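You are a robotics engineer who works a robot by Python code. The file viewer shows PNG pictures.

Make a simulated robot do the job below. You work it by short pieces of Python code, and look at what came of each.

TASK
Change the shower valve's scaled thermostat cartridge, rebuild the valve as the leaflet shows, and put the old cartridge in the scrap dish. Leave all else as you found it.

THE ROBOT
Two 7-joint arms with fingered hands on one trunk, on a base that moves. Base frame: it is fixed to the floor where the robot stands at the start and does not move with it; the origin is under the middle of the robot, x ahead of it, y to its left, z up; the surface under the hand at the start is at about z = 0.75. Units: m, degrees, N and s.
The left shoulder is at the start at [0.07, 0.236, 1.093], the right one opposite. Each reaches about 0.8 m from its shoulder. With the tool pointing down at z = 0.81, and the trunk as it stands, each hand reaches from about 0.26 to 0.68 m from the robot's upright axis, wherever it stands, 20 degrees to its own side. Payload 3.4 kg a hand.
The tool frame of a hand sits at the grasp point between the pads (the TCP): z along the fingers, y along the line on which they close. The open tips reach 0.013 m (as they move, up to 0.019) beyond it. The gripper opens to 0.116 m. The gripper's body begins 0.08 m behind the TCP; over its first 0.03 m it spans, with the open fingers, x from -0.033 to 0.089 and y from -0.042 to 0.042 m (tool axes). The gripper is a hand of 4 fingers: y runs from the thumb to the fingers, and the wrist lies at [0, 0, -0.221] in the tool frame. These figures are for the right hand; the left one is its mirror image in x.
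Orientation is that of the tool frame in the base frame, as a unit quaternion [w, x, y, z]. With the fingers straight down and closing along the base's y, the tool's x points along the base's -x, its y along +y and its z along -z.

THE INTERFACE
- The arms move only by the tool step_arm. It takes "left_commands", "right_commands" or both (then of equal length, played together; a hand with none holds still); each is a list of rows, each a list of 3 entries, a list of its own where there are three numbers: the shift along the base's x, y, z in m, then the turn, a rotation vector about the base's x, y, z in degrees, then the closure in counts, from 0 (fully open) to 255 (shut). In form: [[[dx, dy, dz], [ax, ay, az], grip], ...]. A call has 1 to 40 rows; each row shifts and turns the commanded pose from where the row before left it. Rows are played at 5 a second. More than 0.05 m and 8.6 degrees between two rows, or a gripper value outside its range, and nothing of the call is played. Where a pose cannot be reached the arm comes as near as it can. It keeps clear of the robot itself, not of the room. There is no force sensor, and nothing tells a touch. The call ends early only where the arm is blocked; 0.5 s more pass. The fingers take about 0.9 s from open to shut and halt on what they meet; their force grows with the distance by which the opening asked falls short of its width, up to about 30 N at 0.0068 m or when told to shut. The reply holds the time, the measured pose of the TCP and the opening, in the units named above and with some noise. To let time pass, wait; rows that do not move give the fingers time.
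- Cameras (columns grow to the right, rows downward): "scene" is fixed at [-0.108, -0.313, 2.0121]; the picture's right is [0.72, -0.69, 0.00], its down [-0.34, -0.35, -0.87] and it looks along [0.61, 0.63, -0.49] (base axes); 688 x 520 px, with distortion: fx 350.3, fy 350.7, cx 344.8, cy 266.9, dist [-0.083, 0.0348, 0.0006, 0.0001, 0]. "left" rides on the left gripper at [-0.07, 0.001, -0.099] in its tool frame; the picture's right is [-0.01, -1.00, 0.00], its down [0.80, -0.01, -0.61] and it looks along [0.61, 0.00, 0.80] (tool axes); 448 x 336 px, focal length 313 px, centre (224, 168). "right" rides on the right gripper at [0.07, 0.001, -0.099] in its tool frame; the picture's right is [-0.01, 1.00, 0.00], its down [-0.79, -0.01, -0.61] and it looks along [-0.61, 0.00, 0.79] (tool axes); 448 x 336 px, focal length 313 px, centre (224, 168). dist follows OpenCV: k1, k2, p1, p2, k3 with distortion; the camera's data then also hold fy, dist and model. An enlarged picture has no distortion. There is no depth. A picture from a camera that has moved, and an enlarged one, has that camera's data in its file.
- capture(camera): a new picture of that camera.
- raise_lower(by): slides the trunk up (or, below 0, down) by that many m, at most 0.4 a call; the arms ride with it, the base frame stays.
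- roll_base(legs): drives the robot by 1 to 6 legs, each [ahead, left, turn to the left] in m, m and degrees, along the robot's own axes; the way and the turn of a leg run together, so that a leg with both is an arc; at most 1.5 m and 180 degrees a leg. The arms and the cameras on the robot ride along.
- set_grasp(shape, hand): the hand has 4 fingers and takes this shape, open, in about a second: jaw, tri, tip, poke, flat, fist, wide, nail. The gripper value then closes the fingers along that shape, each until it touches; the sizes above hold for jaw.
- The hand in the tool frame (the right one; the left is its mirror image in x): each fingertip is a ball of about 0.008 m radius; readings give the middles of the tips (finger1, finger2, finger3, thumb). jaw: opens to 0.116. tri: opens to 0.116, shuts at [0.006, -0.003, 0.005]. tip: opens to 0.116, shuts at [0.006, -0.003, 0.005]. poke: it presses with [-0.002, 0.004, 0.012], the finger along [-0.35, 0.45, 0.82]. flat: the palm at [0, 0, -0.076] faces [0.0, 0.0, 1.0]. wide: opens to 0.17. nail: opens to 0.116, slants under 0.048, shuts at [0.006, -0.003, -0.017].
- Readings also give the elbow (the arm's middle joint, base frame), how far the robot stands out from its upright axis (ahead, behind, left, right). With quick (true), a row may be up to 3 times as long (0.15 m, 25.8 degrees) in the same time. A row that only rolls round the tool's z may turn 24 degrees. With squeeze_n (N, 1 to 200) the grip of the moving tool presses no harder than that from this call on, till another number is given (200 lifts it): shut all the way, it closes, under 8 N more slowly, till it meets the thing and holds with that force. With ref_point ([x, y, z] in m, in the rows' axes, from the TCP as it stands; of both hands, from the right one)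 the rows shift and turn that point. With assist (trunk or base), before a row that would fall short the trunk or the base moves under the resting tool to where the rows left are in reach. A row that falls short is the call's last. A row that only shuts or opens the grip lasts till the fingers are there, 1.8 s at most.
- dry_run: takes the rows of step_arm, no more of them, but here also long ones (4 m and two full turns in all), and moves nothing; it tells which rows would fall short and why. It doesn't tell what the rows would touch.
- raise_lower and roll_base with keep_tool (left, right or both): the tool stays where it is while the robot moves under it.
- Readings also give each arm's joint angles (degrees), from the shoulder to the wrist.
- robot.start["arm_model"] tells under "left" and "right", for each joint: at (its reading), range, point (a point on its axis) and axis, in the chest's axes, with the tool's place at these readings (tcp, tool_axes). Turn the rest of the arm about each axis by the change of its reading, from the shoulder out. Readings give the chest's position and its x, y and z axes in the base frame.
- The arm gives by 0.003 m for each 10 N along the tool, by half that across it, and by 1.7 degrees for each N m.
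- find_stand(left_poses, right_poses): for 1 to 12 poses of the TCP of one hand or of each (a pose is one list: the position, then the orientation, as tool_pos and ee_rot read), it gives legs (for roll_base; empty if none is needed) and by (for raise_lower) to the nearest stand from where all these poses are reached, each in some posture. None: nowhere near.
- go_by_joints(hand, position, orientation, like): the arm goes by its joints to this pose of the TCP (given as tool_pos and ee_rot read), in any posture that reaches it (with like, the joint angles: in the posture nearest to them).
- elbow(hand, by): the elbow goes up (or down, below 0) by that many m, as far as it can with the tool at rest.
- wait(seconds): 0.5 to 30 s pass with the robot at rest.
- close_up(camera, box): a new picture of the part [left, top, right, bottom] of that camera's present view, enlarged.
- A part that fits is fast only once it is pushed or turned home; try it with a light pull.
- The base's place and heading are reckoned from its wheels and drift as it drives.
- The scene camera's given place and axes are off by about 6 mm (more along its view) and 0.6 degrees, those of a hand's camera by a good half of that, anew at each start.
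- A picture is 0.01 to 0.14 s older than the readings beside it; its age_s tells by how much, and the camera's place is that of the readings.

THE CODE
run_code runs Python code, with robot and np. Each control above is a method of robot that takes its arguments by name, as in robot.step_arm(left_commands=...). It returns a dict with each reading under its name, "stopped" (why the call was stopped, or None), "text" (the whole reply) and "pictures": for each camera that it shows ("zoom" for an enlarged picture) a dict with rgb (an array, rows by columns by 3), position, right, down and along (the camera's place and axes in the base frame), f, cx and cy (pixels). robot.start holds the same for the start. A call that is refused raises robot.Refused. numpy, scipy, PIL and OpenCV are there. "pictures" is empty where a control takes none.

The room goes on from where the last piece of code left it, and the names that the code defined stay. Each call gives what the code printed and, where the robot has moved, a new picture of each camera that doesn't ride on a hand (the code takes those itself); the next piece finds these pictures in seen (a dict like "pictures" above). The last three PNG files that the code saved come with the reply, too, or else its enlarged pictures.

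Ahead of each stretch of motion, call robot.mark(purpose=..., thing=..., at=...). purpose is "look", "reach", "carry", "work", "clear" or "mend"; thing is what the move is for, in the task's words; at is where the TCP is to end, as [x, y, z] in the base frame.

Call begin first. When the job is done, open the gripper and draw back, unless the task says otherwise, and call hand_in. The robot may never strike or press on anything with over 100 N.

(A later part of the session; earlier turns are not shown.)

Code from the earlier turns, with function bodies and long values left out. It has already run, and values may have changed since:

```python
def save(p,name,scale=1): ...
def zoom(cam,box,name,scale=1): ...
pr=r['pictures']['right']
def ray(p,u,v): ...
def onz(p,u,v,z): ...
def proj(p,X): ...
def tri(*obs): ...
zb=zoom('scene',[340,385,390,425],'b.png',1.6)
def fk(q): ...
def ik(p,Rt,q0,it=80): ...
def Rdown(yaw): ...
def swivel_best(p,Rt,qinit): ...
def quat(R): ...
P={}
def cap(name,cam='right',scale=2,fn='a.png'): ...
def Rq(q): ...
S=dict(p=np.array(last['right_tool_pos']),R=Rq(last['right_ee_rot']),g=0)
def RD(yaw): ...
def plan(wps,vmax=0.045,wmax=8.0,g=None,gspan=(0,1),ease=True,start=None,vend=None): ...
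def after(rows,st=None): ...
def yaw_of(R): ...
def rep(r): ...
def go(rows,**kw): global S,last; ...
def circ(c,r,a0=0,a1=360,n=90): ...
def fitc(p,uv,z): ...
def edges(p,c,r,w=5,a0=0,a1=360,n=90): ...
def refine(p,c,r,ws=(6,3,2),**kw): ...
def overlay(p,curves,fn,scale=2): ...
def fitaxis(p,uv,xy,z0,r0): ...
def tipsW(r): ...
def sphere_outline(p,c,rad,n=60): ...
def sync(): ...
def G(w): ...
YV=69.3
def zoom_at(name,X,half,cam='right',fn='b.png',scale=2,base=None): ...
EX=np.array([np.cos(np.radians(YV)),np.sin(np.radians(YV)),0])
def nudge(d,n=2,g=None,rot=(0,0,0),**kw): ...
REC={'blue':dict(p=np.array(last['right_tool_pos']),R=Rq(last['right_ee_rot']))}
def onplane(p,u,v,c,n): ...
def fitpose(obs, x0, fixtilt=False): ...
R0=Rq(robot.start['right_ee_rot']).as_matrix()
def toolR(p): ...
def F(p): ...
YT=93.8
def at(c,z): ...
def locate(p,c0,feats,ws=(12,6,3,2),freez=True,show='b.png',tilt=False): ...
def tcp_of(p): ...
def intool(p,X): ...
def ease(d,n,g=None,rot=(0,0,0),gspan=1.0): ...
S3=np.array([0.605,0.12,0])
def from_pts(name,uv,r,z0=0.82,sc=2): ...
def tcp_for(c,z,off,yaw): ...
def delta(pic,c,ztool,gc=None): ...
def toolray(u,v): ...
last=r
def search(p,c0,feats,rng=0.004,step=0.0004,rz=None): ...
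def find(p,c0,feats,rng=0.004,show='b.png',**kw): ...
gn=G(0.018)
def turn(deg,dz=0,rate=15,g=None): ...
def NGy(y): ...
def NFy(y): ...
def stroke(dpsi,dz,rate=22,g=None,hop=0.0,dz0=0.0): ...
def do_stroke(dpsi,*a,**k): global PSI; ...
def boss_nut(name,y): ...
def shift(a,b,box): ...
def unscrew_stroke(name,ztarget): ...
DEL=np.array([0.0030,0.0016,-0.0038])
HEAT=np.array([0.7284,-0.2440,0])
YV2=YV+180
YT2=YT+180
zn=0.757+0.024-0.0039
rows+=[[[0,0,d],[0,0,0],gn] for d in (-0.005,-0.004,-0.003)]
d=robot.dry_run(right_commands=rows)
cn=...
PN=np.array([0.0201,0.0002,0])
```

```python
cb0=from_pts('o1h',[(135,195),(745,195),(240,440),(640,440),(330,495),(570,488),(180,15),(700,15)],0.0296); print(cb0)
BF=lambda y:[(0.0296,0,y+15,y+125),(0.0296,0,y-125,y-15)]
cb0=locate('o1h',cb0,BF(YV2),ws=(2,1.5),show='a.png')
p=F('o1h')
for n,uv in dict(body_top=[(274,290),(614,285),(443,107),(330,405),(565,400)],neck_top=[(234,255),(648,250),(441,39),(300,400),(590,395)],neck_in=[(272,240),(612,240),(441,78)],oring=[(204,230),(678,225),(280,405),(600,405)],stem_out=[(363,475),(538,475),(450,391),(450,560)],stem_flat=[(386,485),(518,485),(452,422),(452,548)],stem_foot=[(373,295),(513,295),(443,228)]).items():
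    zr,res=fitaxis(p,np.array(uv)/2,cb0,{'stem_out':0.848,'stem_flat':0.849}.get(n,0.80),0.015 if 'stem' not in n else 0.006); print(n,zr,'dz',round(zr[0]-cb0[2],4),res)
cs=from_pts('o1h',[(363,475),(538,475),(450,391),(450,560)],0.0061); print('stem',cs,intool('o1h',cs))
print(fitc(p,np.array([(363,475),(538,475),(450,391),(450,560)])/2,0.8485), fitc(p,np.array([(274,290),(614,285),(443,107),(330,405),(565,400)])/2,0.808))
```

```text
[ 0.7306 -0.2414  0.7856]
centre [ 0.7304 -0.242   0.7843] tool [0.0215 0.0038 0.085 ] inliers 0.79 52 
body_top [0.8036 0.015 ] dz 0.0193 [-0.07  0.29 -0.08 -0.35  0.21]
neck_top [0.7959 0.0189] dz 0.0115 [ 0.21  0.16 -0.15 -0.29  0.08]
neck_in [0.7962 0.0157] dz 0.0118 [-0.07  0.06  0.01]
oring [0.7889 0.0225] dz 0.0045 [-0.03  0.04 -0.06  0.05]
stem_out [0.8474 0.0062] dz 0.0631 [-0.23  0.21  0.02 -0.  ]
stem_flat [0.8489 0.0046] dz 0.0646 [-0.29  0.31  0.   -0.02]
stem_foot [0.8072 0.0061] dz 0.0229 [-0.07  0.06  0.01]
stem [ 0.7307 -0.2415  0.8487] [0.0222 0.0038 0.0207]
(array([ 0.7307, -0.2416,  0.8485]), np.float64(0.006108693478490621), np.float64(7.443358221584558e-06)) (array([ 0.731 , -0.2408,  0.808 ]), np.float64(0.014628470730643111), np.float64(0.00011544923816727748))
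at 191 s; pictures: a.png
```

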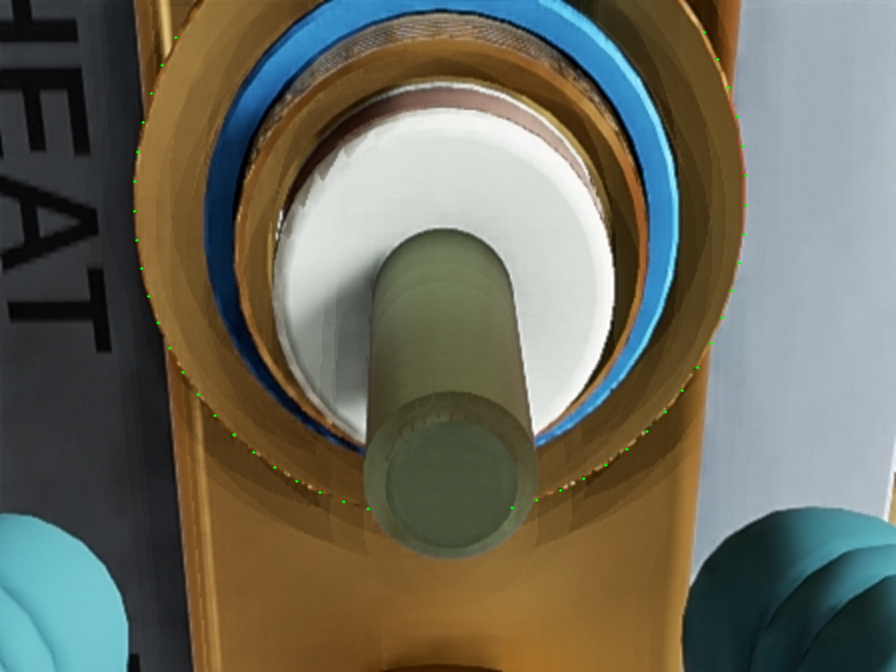

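```python
REC['boss']=cb0.copy()
d=delta('o1h',cs,-0.011,gc=PN); print(d)
sync()
rows=ease(d,7,g=G(0.028))
for i,rw in enumerate(rows):
    k=[0.25,0.45,0.3,0,0,0,0][i]; rw[0][0]=d[0]*k; rw[0][1]=d[1]*k
go(rows)
cap('o2',fn='a.png'); zoom_at('o2h',at(HEAT,0.828),100,fn=None)
cs=find('o2h',cs,[(0.0061,0,0,359),(0.0046,0.0015,0,359)],show='b.png')
```

```text
[ 0.0041  0.0009 -0.0317]
t 193.2 stopped None pos [ 0.7252 -0.2617  0.8379] cmd [ 0.7235 -0.2602  0.8376] err mm [ 1.7 -1.5  0.3] yaw -110.6 rot err [0.09 0.07 0.08] w 0.0285 
  q [82.9, 131.5, -95.0, 85.4, -84.3, 80.2, -154.6] elbow [0.4248, -0.2589, 1.109] chest [0.1202, 0.0969, 1.0909] 
  tips [[0.0188, 0.0222, 0.0051], [-0.019, 0.0221, 0.0043], [-0.0198, -0.0221, 0.0046], [0.0192, -0.0219, 0.0041]]
centre [ 0.7298 -0.2432  0.8476] tool [ 0.0194 -0.0022 -0.0108] inliers 0.94 216
at 193 s; pictures: scene, a.png, b.png
```

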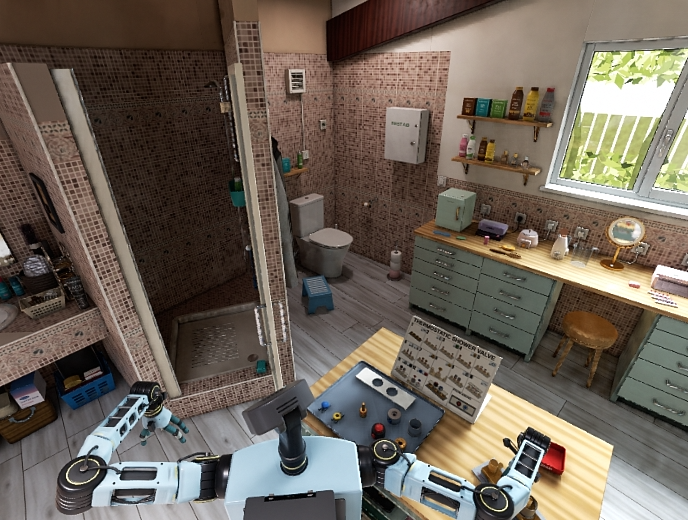

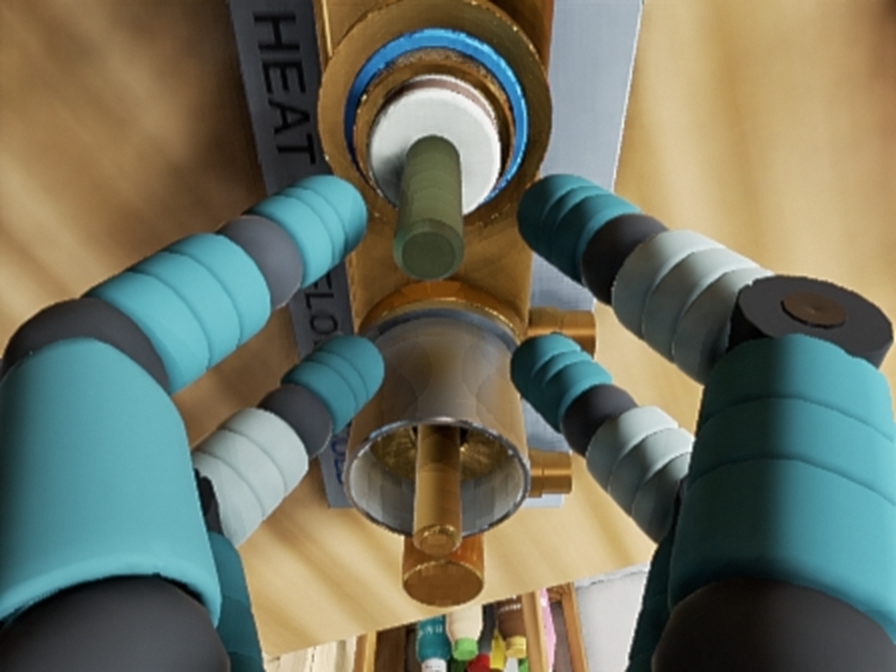

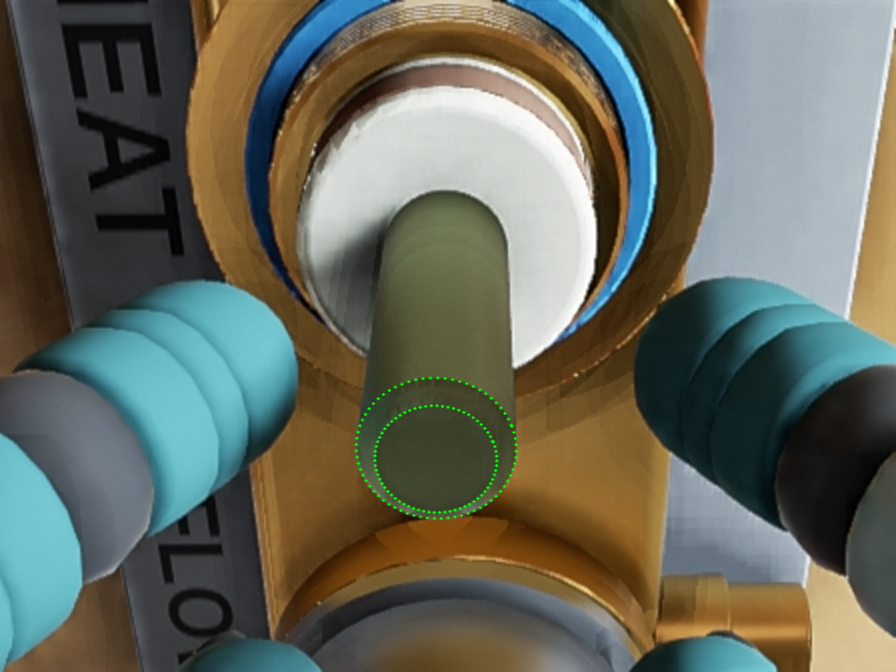

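```python
d=delta('o2h',cs,-0.0108,gc=PN); print(d)
S['p']=(np.array(last['right_tool_pos'])+tcp_of('o2h'))/2
gp=G(0.005)
go(ease(d,2)+[[[0,0,0],[0,0,0],gp],[[0,0,0],[0,0,0],gp]],squeeze_n=18)
cap('o3',fn='a.png'); zoom_at('o3h',at(HEAT,0.828),100,fn=None)
cs=find('o3h',cs,[(0.0061,0,0,359),(0.0046,0.0015,0,359)],show='b.png')
```

```text
[-0.0025  0.0002  0.    ]
t 195.7 stopped None pos [ 0.7225 -0.2627  0.8377] cmd [ 0.7226 -0.2617  0.8373] err mm [-0.1 -1.   0.4] yaw -110.6 rot err [0.09 0.07 0.08] w 0.009 
  q [82.8, 132.0, -95.2, 86.1, -84.3, 79.9, -154.4] elbow [0.4234, -0.2615, 1.1097] chest [0.1204, 0.0968, 1.0909] 
  tips [[0.0189, 0.0111, 0.0036], [-0.0194, 0.0061, 0.0016], [-0.0192, -0.005, 0.002], [0.0186, -0.0103, 0.0027]]
centre [ 0.731  -0.2414  0.8508] tool [ 0.0216  0.0006 -0.0136] inliers 0.87 219
at 196 s; pictures: scene, a.png, b.png
```

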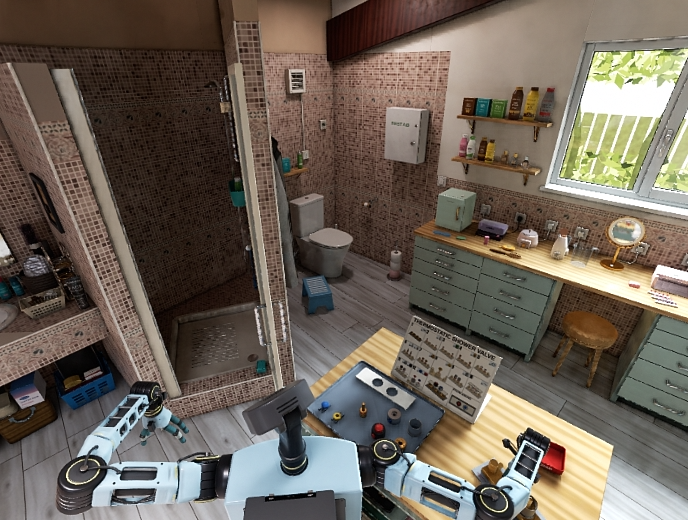

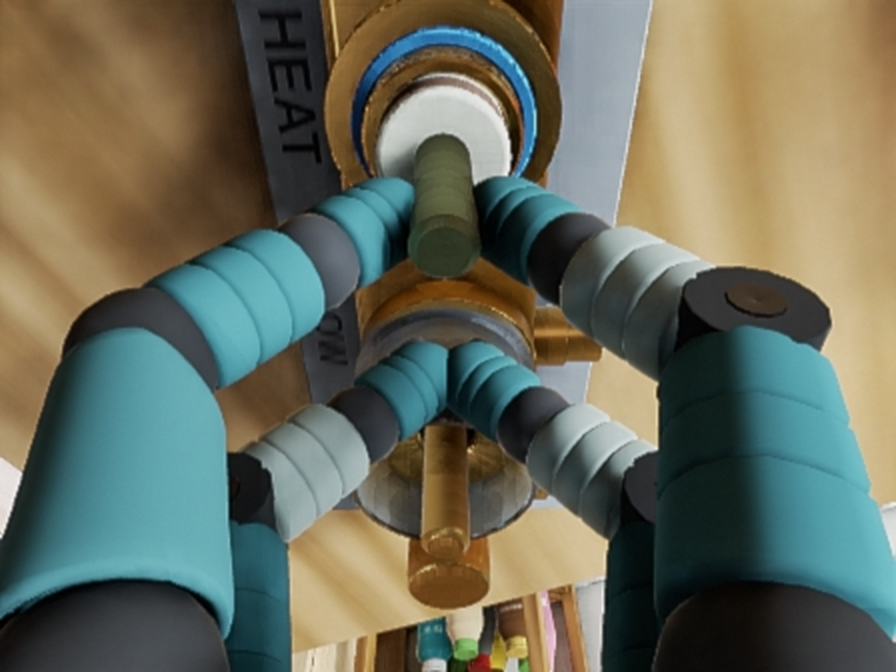

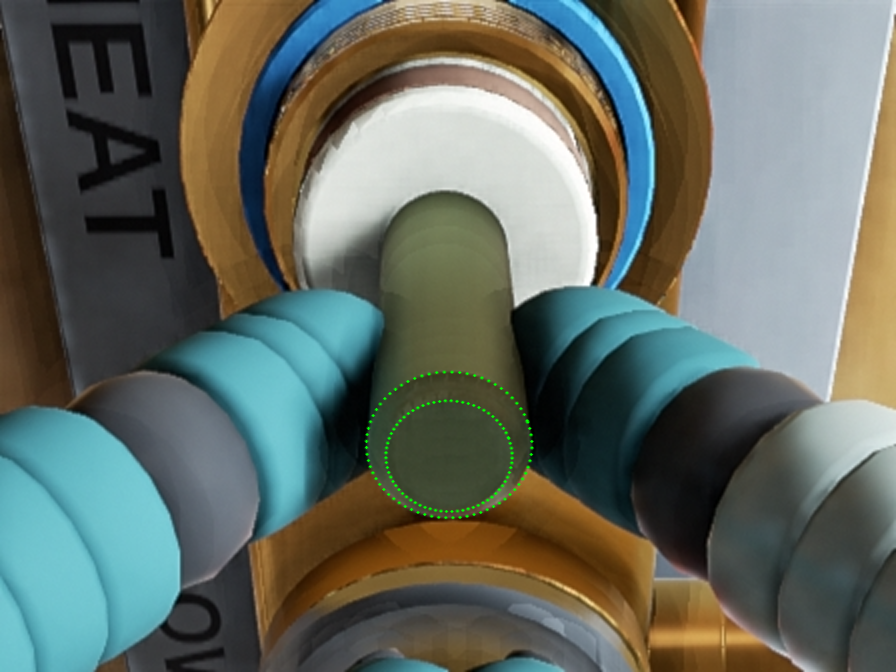

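```python
REC['cart']=dict(tcp=tcp_of('o3'),cmd=S['p'].copy())
robot.mark(purpose='work',thing='old cartridge',at=list(S['p']+[0,0,0.045]))
go([[[0,0,d],[0,0,0],gp] for d in (0.001,0.002,0.004,0.006,0.008,0.01,0.009,0.005)])
cap('o4',fn='a.png'); zoom_at('o4h',at(HEAT,0.86),100,fn='b.png')
```

```text
t 197.8 stopped None pos [ 0.7215 -0.2628  0.8833] cmd [ 0.7226 -0.2617  0.8823] err mm [-1.1 -1.1  1. ] yaw -110.6 rot err [0.09 0.07 0.08] w 0.009 
  q [79.6, 133.2, -87.3, 86.6, -82.5, 85.5, -154.6] elbow [0.4183, -0.2555, 1.1247] chest [0.1203, 0.0969, 1.0909] 
  tips [[0.0189, 0.0111, 0.0036], [-0.0194, 0.0061, 0.0016], [-0.0192, -0.005, 0.002], [0.0186, -0.0103, 0.0027]]
at 198 s; pictures: scene, a.png, b.png
```

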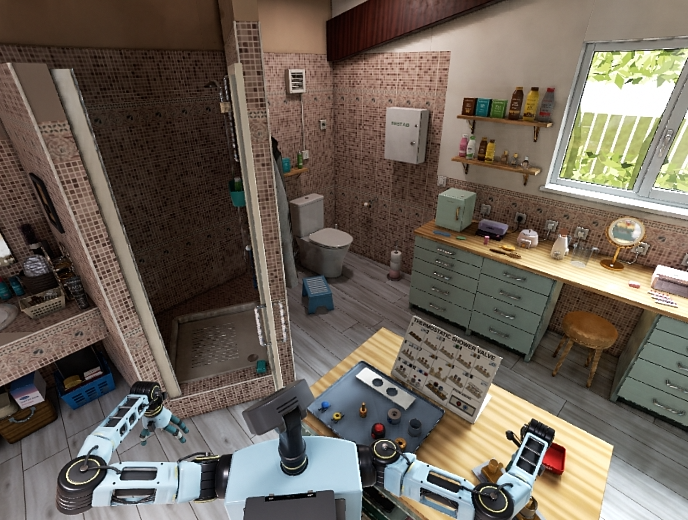

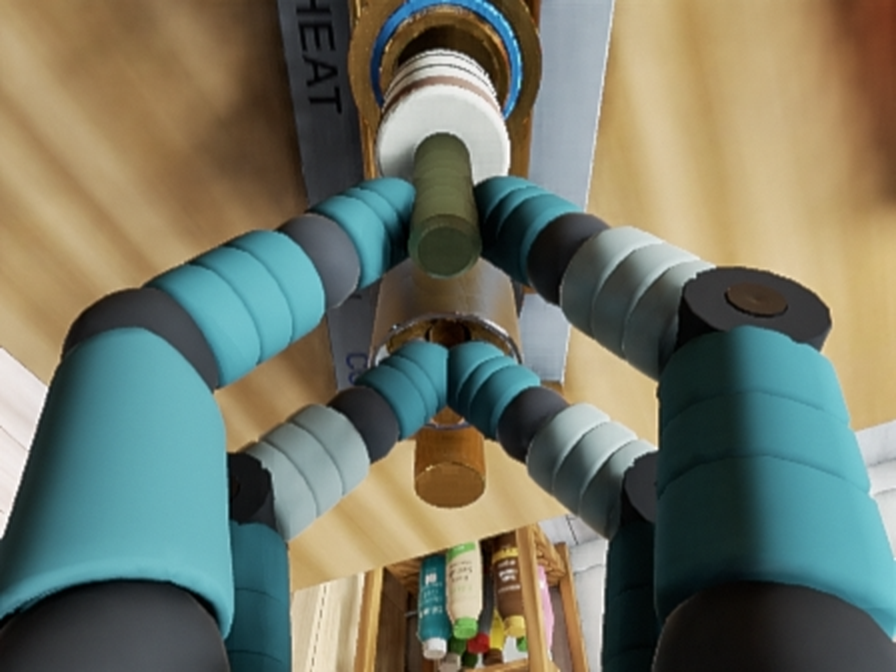

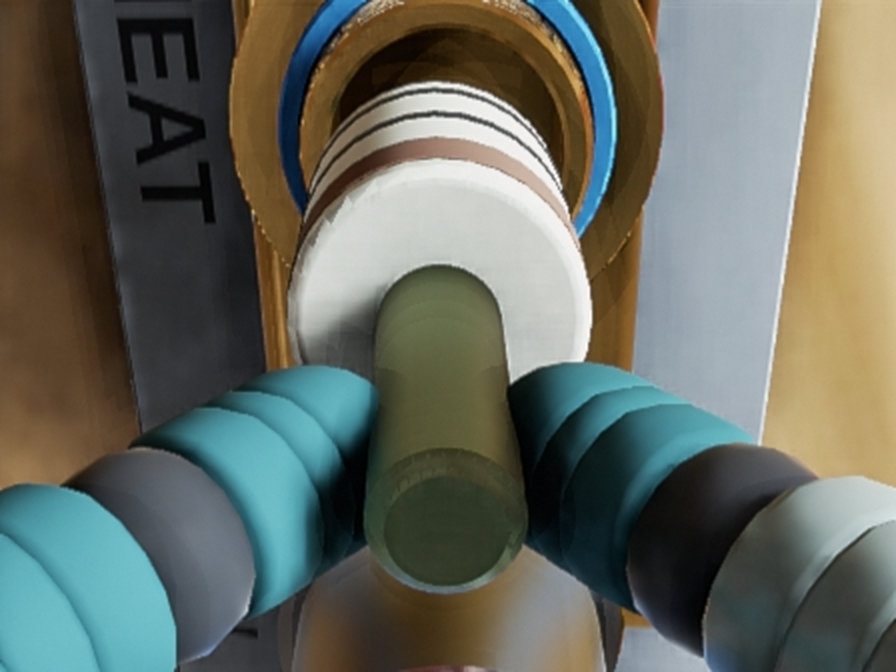

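```python
c0,r0,_=fitc(zb,np.array([(489,380),(548,380),(518,359),(518,404)])/1.6,0.835); print(c0,r0)
c1,r1,_=fitc(zb,np.array([(443,515),(585,515),(514,577),(470,560),(558,562)])/1.6,0.792); print(c1,r1)
print(fitaxis(zb,np.array([(443,515),(585,515),(514,577),(470,560),(558,562)])/1.6,c0,0.79,0.015))
print(fitaxis(zb,np.array([(440,612),(582,612),(511,674),(467,658),(555,660)])/1.6,c0,0.76,0.015))
p=F('o4h'); t4=tcp_of('o4h')
cs4=fitc(p,np.array([(366,520),(528,520),(447,447),(447,594)])/2,t4[2]+0.0115); print(cs4,intool('o4h',cs4[0]))
cb4=from_pts('o4h',[(289,320),(592,320),(440,158),(330,215),(550,212)],0.0148,z0=0.85); print('body top',cb4,intool('o4h',cb4))
for zz in (0.064,0.066,0.068,0.07):
    q=intool('o4h',onz(p,435/2,82/2,t4[2]-zz)); print(zz,q,q[0]-0.0148)
```

```text
[0.6176 0.3292 0.835 ] 0.005767413883234298
[0.6192 0.3306 0.792 ] 0.014605890832991164
(array([0.7946, 0.0146]), array([-0.06,  0.16,  0.4 , -0.18, -0.32]))
(array([0.7648, 0.0148]), array([-0.24,  0.27,  0.27, -0.16, -0.12]))
(array([ 0.7296, -0.2446,  0.8918]), np.float64(0.0062002424672830975), np.float64(8.853645712052076e-05)) [ 0.0205  0.0007 -0.0115]
body top [ 0.729  -0.2441  0.8514] [ 0.0206 -0.      0.0289]
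0.064 [ 0.0342 -0.0007  0.0641] 0.019446478882098522
0.066 [ 0.0338 -0.0008  0.0661] 0.01898838975839469
0.068 [ 0.0333 -0.0008  0.0681] 0.01853030063469082
0.07 [ 0.0329 -0.0008  0.0701] 0.018072211510986987
at 198 s; pictures: none, as the robot has not moved
```

```python
S1=np.array([0.798,0.132,0]); PC=np.array([0.0206,0.0003,0])
T1=tcp_for(S1,0.8175,PC,YT2)
robot.mark(purpose='carry',thing='old cartridge',at=list(T1))
rows=plan([(S['p']+[0,0,0.022],RD(YV2)),(S['p']+[0.03,0.06,0.028],RD(253)),([0.79,-0.03,0.885],RD(265)),(T1+[0,-0.008,0.04],RD(273)),(T1+[0,0,0.012],RD(YT2))],vmax=0.04)
rows+=[[[0,0,d],[0,0,0],gp] for d in (-0.005,-0.004,-0.0025,-0.0015)]
d=robot.dry_run(right_commands=rows); print(d['text'])
if 'every row' in d['text']:
    go(rows)
    cap('o5',fn='a.png')
    zoom_at('o5s',at(S1,0.79)+[0.012,0.01,0],24,cam='scene',fn='b.png',scale=1.4)
    P['v_empty']=zoom('scene',[484,460,540,502],'c.png',1.6)
```

```text
scipy/interpolate/_cubic.py:302: RuntimeWarning: overflow encountered in divide
  whmean = (w1/mk[:-1] + w2/mk[1:]) / (w1 + w2)
every row is in reach
right fingertips at the last pose, as now bent (base frame): [[0.808, 0.131, 0.813], [0.806, 0.092, 0.815], [0.795, 0.092, 0.815], [0.786, 0.129, 0.814]]
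t 201.9 stopped None pos [0.7996 0.1107 0.8171] cmd [0.7991 0.1114 0.8165] err mm [ 0.5 -0.7  0.6] yaw -86.0 rot err [-0.23 -0.25  0.17] w 0.009 
  q [68.2, 82.8, -75.3, 85.3, -92.4, 82.6, -130.1] elbow [0.5965, -0.1147, 1.0769] chest [0.1216, 0.0987, 1.0944] 
  tips [[0.0196, 0.0101, 0.0042], [-0.0194, 0.0061, 0.0016], [-0.0192, -0.005, 0.002], [0.0191, -0.0107, 0.0024]]
at 202 s; pictures: scene, a.png, b.png, c.png
```

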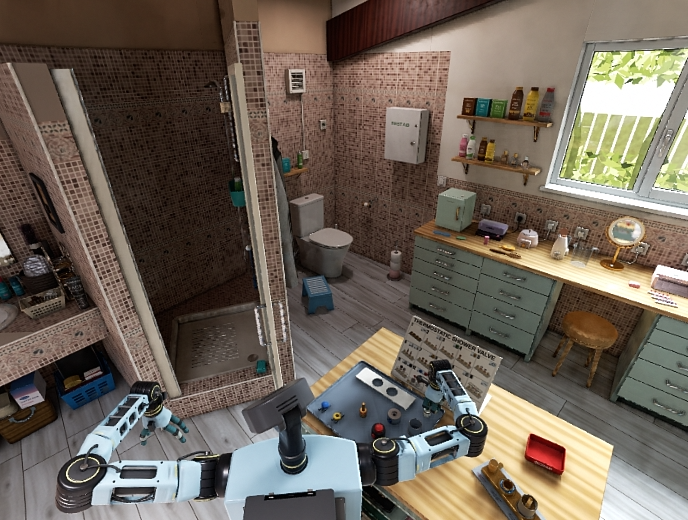

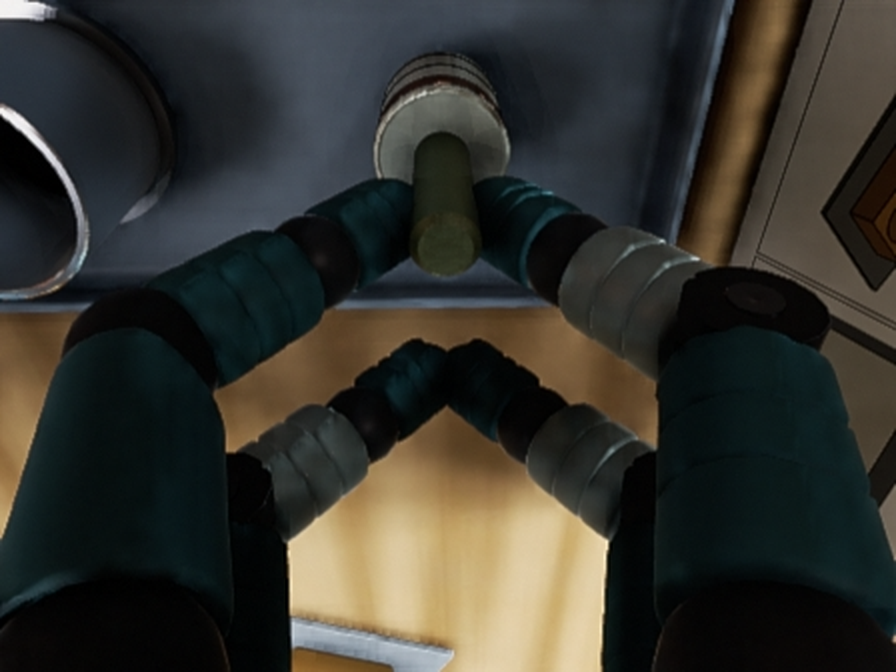

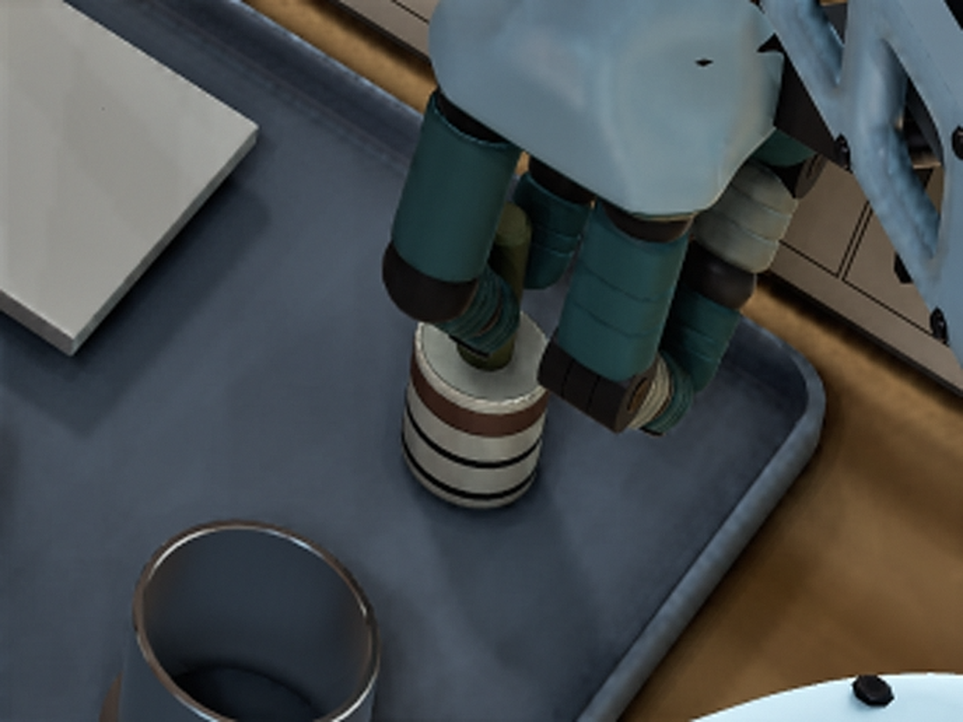

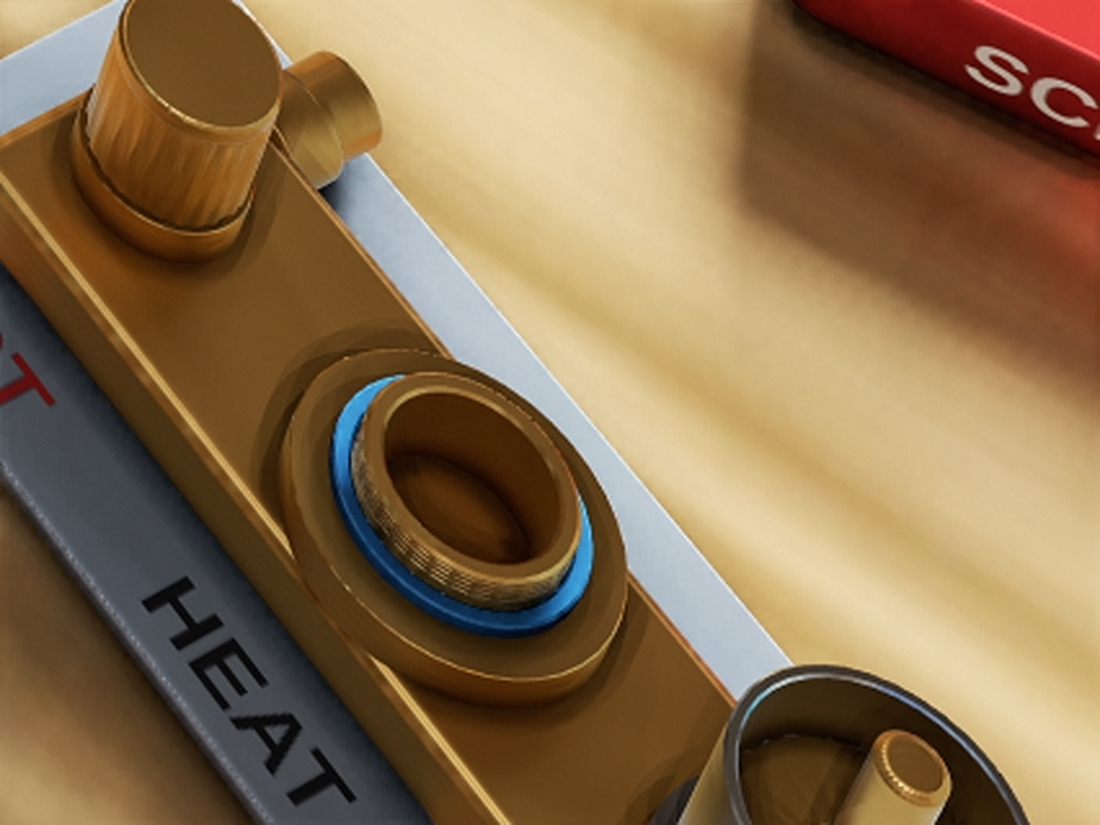

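```python
import warnings; warnings.filterwarnings('ignore')
NEW=np.array([0.6072,0.3135,0])
robot.mark(purpose='clear',thing='old cartridge',at=list(S['p']+[0,0,0.04]))
go([[[0,0,0],[0,0,0],G(0.016)],[[0,0,0],[0,0,0],G(0.032)]])
cap('o6',fn='c.png'); REC['old_rest']=dict(cmd=S['p'].copy(),tcp=tcp_of('o6'))
robot.mark(purpose='reach',thing='new cartridge',at=list(tcp_for(NEW,0.818,PN,YT2)))
go(plan([(S['p']+[0,0,0.04],RD(YT2)),([0.70,0.21,0.875],RD(YT2)),(tcp_for(NEW,0.865,PN,YT2)+[0.008,-0.008,0],RD(YT2)),(tcp_for(NEW,0.85,PN,YT2),RD(YT2))],vmax=0.036))
cap('w1',fn='a.png'); zoom_at('w1h',at(NEW,0.80),75,fn=None)
CF=lambda y:[(0.0061,0,0,359),(0.0046,0.0015,0,359),(0.0148,-0.0404,y+50,y+310)]
cs=find('w1h',at(NEW,0.829),CF(YT2),rng=0.006,show='b.png')
```

```text
t 203.4 stopped None pos [0.7994 0.1106 0.817 ] cmd [0.7991 0.1114 0.8165] err mm [ 0.3 -0.8  0.5] yaw -86.0 rot err [-0.07 -0.25  0.17] w 0.0315 
  q [68.1, 82.8, -75.3, 85.3, -92.4, 82.6, -130.2] elbow [0.5965, -0.1147, 1.0769] chest [0.1214, 0.0987, 1.0944] 
  tips [[0.0199, 0.0237, 0.0051], [-0.0186, 0.0236, 0.0038], [-0.0185, -0.0229, 0.0049], [0.0191, -0.0239, 0.0046]]
t 207.1 stopped None pos [0.607  0.2925 0.8504] cmd [0.6083 0.2934 0.85  ] err mm [-1.3 -0.9  0.4] yaw -86.1 rot err [-0.08 -0.08  0.09] w 0.0317 
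  q [75.5, 60.5, -76.2, 108.1, -96.5, 93.3, -85.9] elbow [0.6209, -0.0141, 1.0582] chest [0.1203, 0.0993, 1.0915] 
  tips [[0.0199, 0.0237, 0.0051], [-0.0186, 0.0236, 0.0038], [-0.0197, -0.0241, 0.0042], [0.0191, -0.0239, 0.0046]]
centre [0.6083 0.3174 0.8247] tool [0.0252 0.0023 0.023 ] inliers 0.88 245
at 207 s; pictures: scene, c.png, a.png, b.png
```

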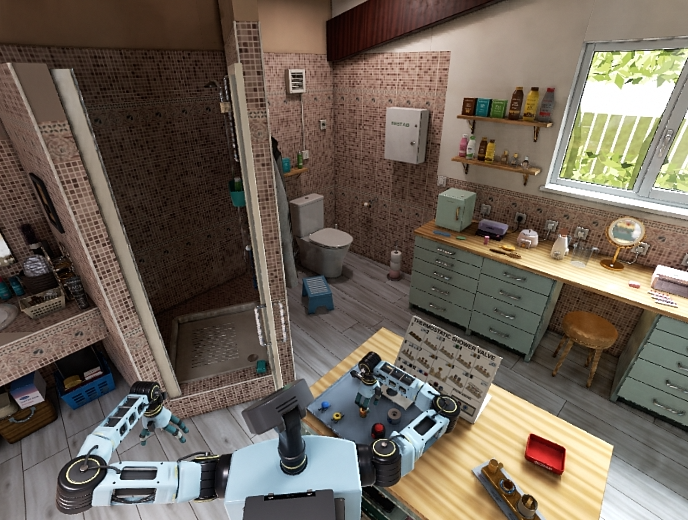

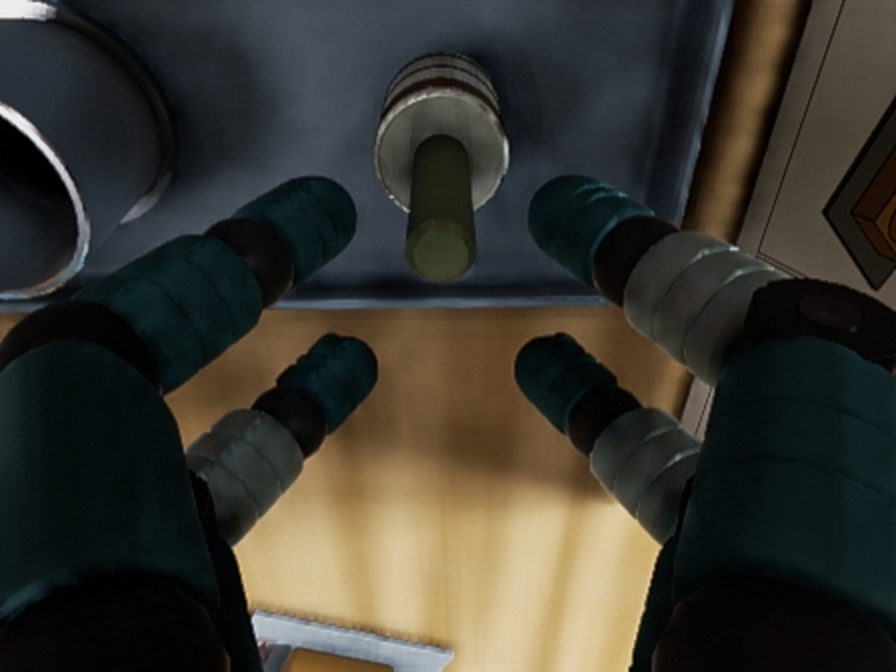

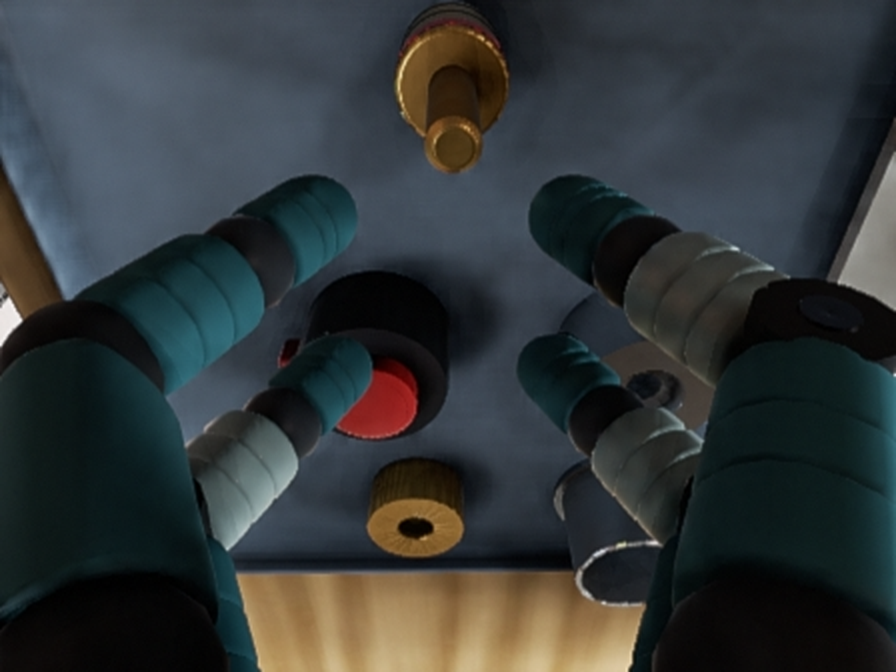

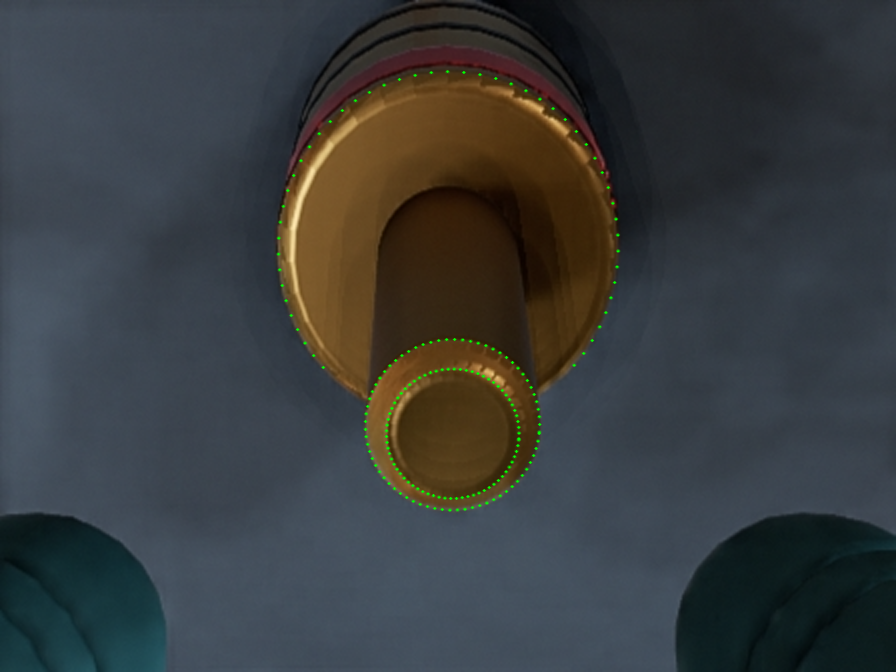

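```python
def lat_first(d,n,g=None,k=(0.25,0.45,0.3)):
    rows=ease(d,n,g=g); k=list(k)+[0]*n
    for i,rw in enumerate(rows): rw[0][0]=float(d[0]*k[i]); rw[0][1]=float(d[1]*k[i])
    return rows
def resid(pic): return (np.array(last['right_tool_pos'])+tcp_of(pic))/2-S['p']
e=resid('w1h'); print(e)
d=delta('w1h',cs,-0.0112,gc=PN)+0.5*e; print(d)
go(lat_first(d,7,g=G(0.028)))
zoom_at('w2h',at(cs,0.812),100,fn=None)
cs=find('w2h',cs,CF(YT2),show='b.png')
```

```text
[-0.001  -0.0011 -0.001 ]
[ 0.0013  0.0046 -0.0347]
t 209.0 stopped None pos [0.6081 0.2973 0.8156] cmd [0.6097 0.298  0.8153] err mm [-1.6 -0.7  0.3] yaw -86.1 rot err [-0.08 -0.08  0.09] w 0.0289 
  q [72.2, 59.1, -78.1, 105.9, -99.8, 89.2, -86.5] elbow [0.622, -0.0084, 1.0425] chest [0.1203, 0.0993, 1.0915] 
  tips [[0.0192, 0.023, 0.0046], [-0.0188, 0.0232, 0.0032], [-0.0187, -0.0233, 0.0039], [0.0188, -0.022, 0.0047]]
centre [0.6089 0.3171 0.8266] tool [ 0.0202 -0.0001 -0.0125] inliers 0.83 214
at 209 s; pictures: scene, b.png
```

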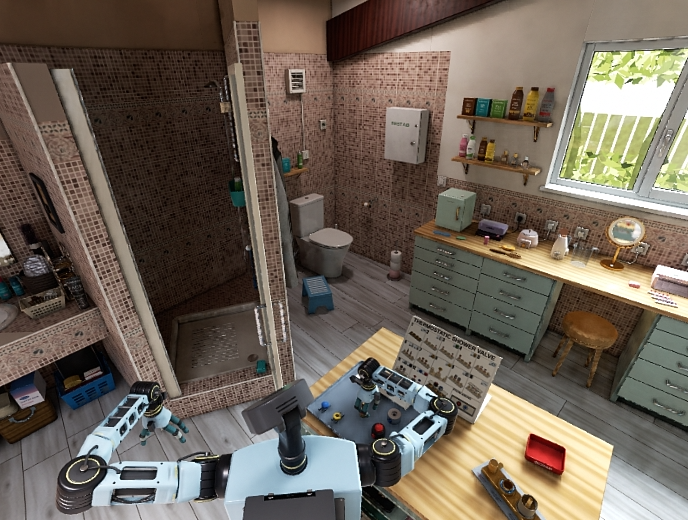

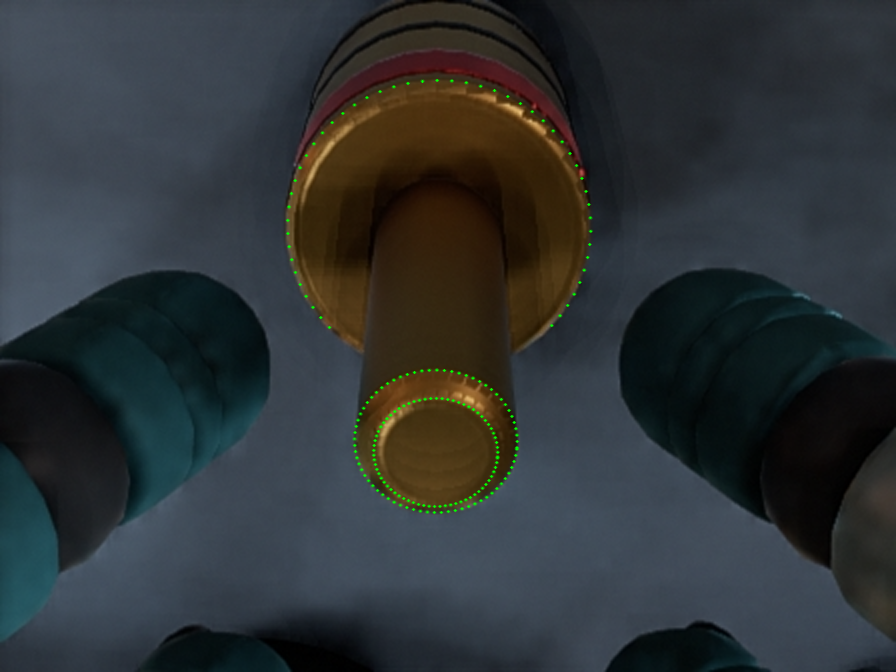

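```python
go([[[0,0,0],[0,0,0],gp],[[0,0,0],[0,0,0],gp]],squeeze_n=18)
HEAT=np.array([0.7296,-0.2436,0]); FLOW=HEAT-0.0813*EX
TH=tcp_for(HEAT,0.868,PC,YV2)
robot.mark(purpose='carry',thing='new cartridge',at=list(at(TH,0.837)))
assert 0.006<last['right_gripper_width']<0.014
go(plan([(S['p']+[0,0,0.05],RD(YT2)),([0.64,0.20,0.895],RD(270)),([0.70,-0.05,0.905],RD(259)),(at(TH,0.903)+0.04*EX,RD(250)),(at(TH,0.888),RD(YV2)),(TH,RD(YV2))],vmax=0.038)+[[[0,0,0],[0,0,0],gp]])
cap('w3',fn='a.png'); zoom_at('w3h',at(HEAT,0.825),105,fn='b.png')
t3=tcp_of('w3h'); R3=toolR(P['w3h'])
cs=find('w3h',t3+R3@[0.0203,0,-0.0122],[(0.0061,0,0,359),(0.0148,-0.0404,YV2+95,YV2+265)],show=None,tilt=True)
cb1=find('w3h',at(HEAT,0.7835),[(0.0296,0,YV2+60,YV2+150),(0.0296,0,YV2-150,YV2-60),(0.0225,0.0045,YV2+100,YV2+260),(0.0189,0.0115,YV2+115,YV2+245)],show='c.png')
```

```text
t 210.6 stopped None pos [0.6081 0.2972 0.8152] cmd [0.6097 0.298  0.8153] err mm [-1.6 -0.8 -0.1] yaw -86.1 rot err [-0.08 -0.08  0.09] w 0.006 
  q [72.2, 59.1, -78.1, 105.9, -99.8, 89.2, -86.5] elbow [0.622, -0.0084, 1.0425] chest [0.1204, 0.0993, 1.0915] 
  tips [[0.0189, 0.0123, 0.0042], [-0.0193, 0.0055, 0.0021], [-0.019, -0.0058, 0.0016], [0.0197, -0.0096, 0.0055]]
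Traceback (most recent call last):
  File "code92", line 6, in <module>
    assert 0.006<last['right_gripper_width']<0.014
           ^^^^^^^^^^^^^^^^^^^^^^^^^^^^^^^^^^^^^^^
AssertionError
at 211 s; pictures: scene
```

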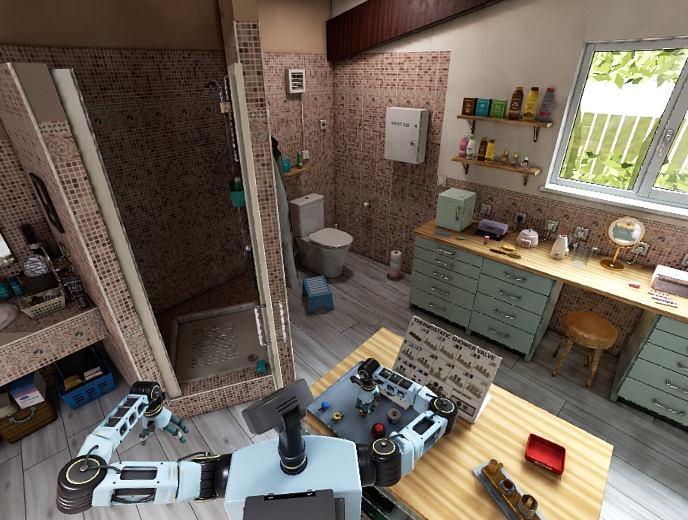

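```python
cap('w2b',fn='a.png'); zoom_at('w2c',at(cs,0.812),100,fn=None)
c=find('w2c',cs,[(0.0061,0,0,359),(0.0148,-0.0404,YT2+95,YT2+265)],show='b.png',tilt=True)
```

```text
centre [0.6101 0.3183 0.8275] tool [ 0.0213  0.0012 -0.0138] inliers 0.95 156 ('tilt', array([0.3, 0.4]))
at 211 s; pictures: a.png, b.png
```

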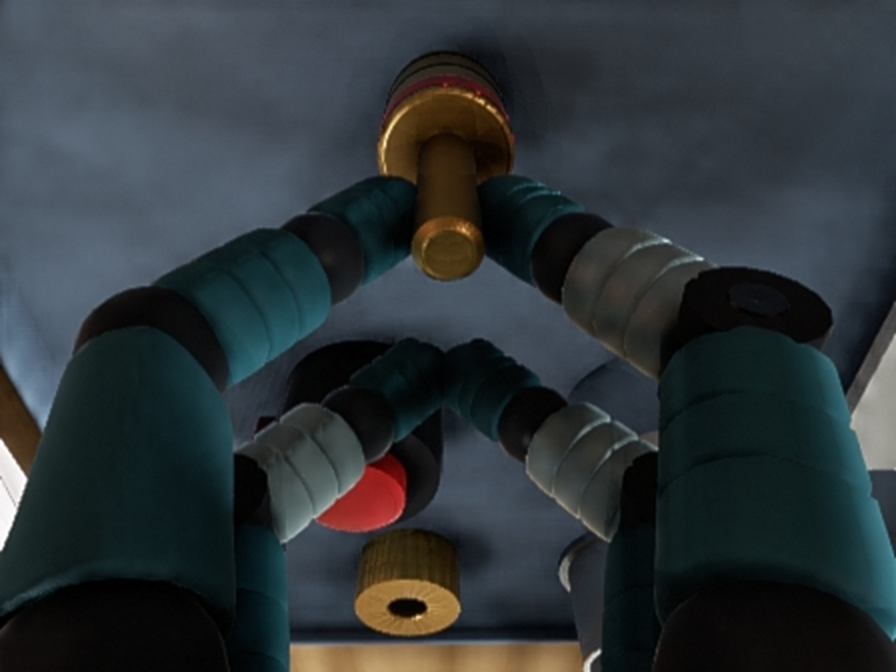

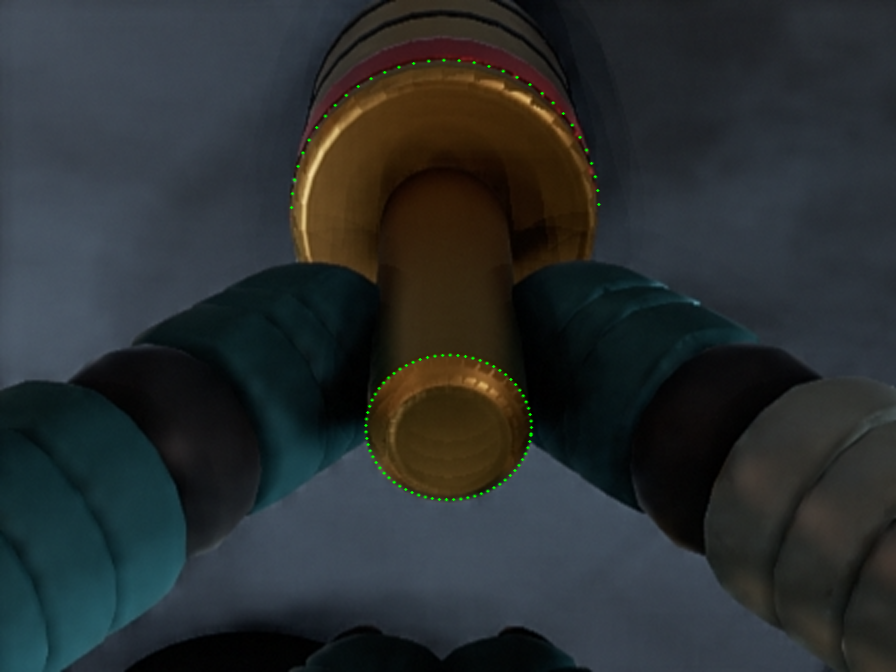

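```python
PC=np.array([0.0206,0.001,0]); TH=tcp_for(HEAT,0.868,PC,YV2)
go(plan([(S['p']+[0,0,0.05],RD(YT2)),([0.64,0.20,0.895],RD(270)),([0.70,-0.05,0.905],RD(259)),(at(TH,0.903)+0.04*EX,RD(250)),(at(TH,0.888),RD(YV2)),(TH,RD(YV2))],vmax=0.038)+[[[0,0,0],[0,0,0],gp]])
cap('w3',fn='a.png'); zoom_at('w3h',at(HEAT,0.825),105,fn=None)
t3=tcp_of('w3h'); R3=toolR(P['w3h'])
cs=find('w3h',t3+R3@[0.0206,0.001,-0.0125],[(0.0061,0,0,359),(0.0148,-0.0404,YV2+95,YV2+265)],show='b.png',tilt=True)
SOCK=lambda y:[(0.0296,0,y+60,y+150),(0.0296,0,y-150,y-60),(0.0225,0.0045,y+100,y+260),(0.0189,0.0115,y+115,y+245)]
cb1=find('w3h',at(HEAT,0.7835),SOCK(YV2),show='c.png')
print('reference, old cartridge seated / drawn:')
find('o3h',at(HEAT,0.7835),SOCK(YV2),show=None); find('o4h',at(HEAT,0.7835),SOCK(YV2),show=None)
```

```text
t 216.4 stopped None pos [ 0.7205 -0.2642  0.868 ] cmd [ 0.7214 -0.2625  0.868 ] err mm [-0.9 -1.7 -0. ] yaw -110.7 rot err [-0.32  0.06  0.02] w 0.0047 
  q [82.9, 133.4, -90.3, 87.0, -85.1, 84.8, -154.4] elbow [0.4153, -0.2596, 1.1171] chest [0.1209, 0.0965, 1.0936] 
  tips [[0.0189, 0.0123, 0.0042], [-0.0192, 0.0078, 0.0029], [-0.0192, -0.0083, 0.0028], [0.0189, -0.0102, 0.005]]
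centre [ 0.7289 -0.243   0.8787] tool [ 0.0235  0.0008 -0.0129] inliers 0.89 93 ('tilt', array([-0.7, -0.2]))
centre [ 0.7288 -0.2437  0.7816] tool [0.023  0.0008 0.0842] inliers 0.96 77 
reference, old cartridge seated / drawn:
centre [ 0.7295 -0.2433  0.7848] tool [ 0.0192 -0.0001  0.0524] inliers 0.84 88 
centre [ 0.7286 -0.2449  0.7835] tool [0.0195 0.     0.0969] inliers 0.75 65
at 216 s; pictures: scene, a.png, b.png, c.png
```

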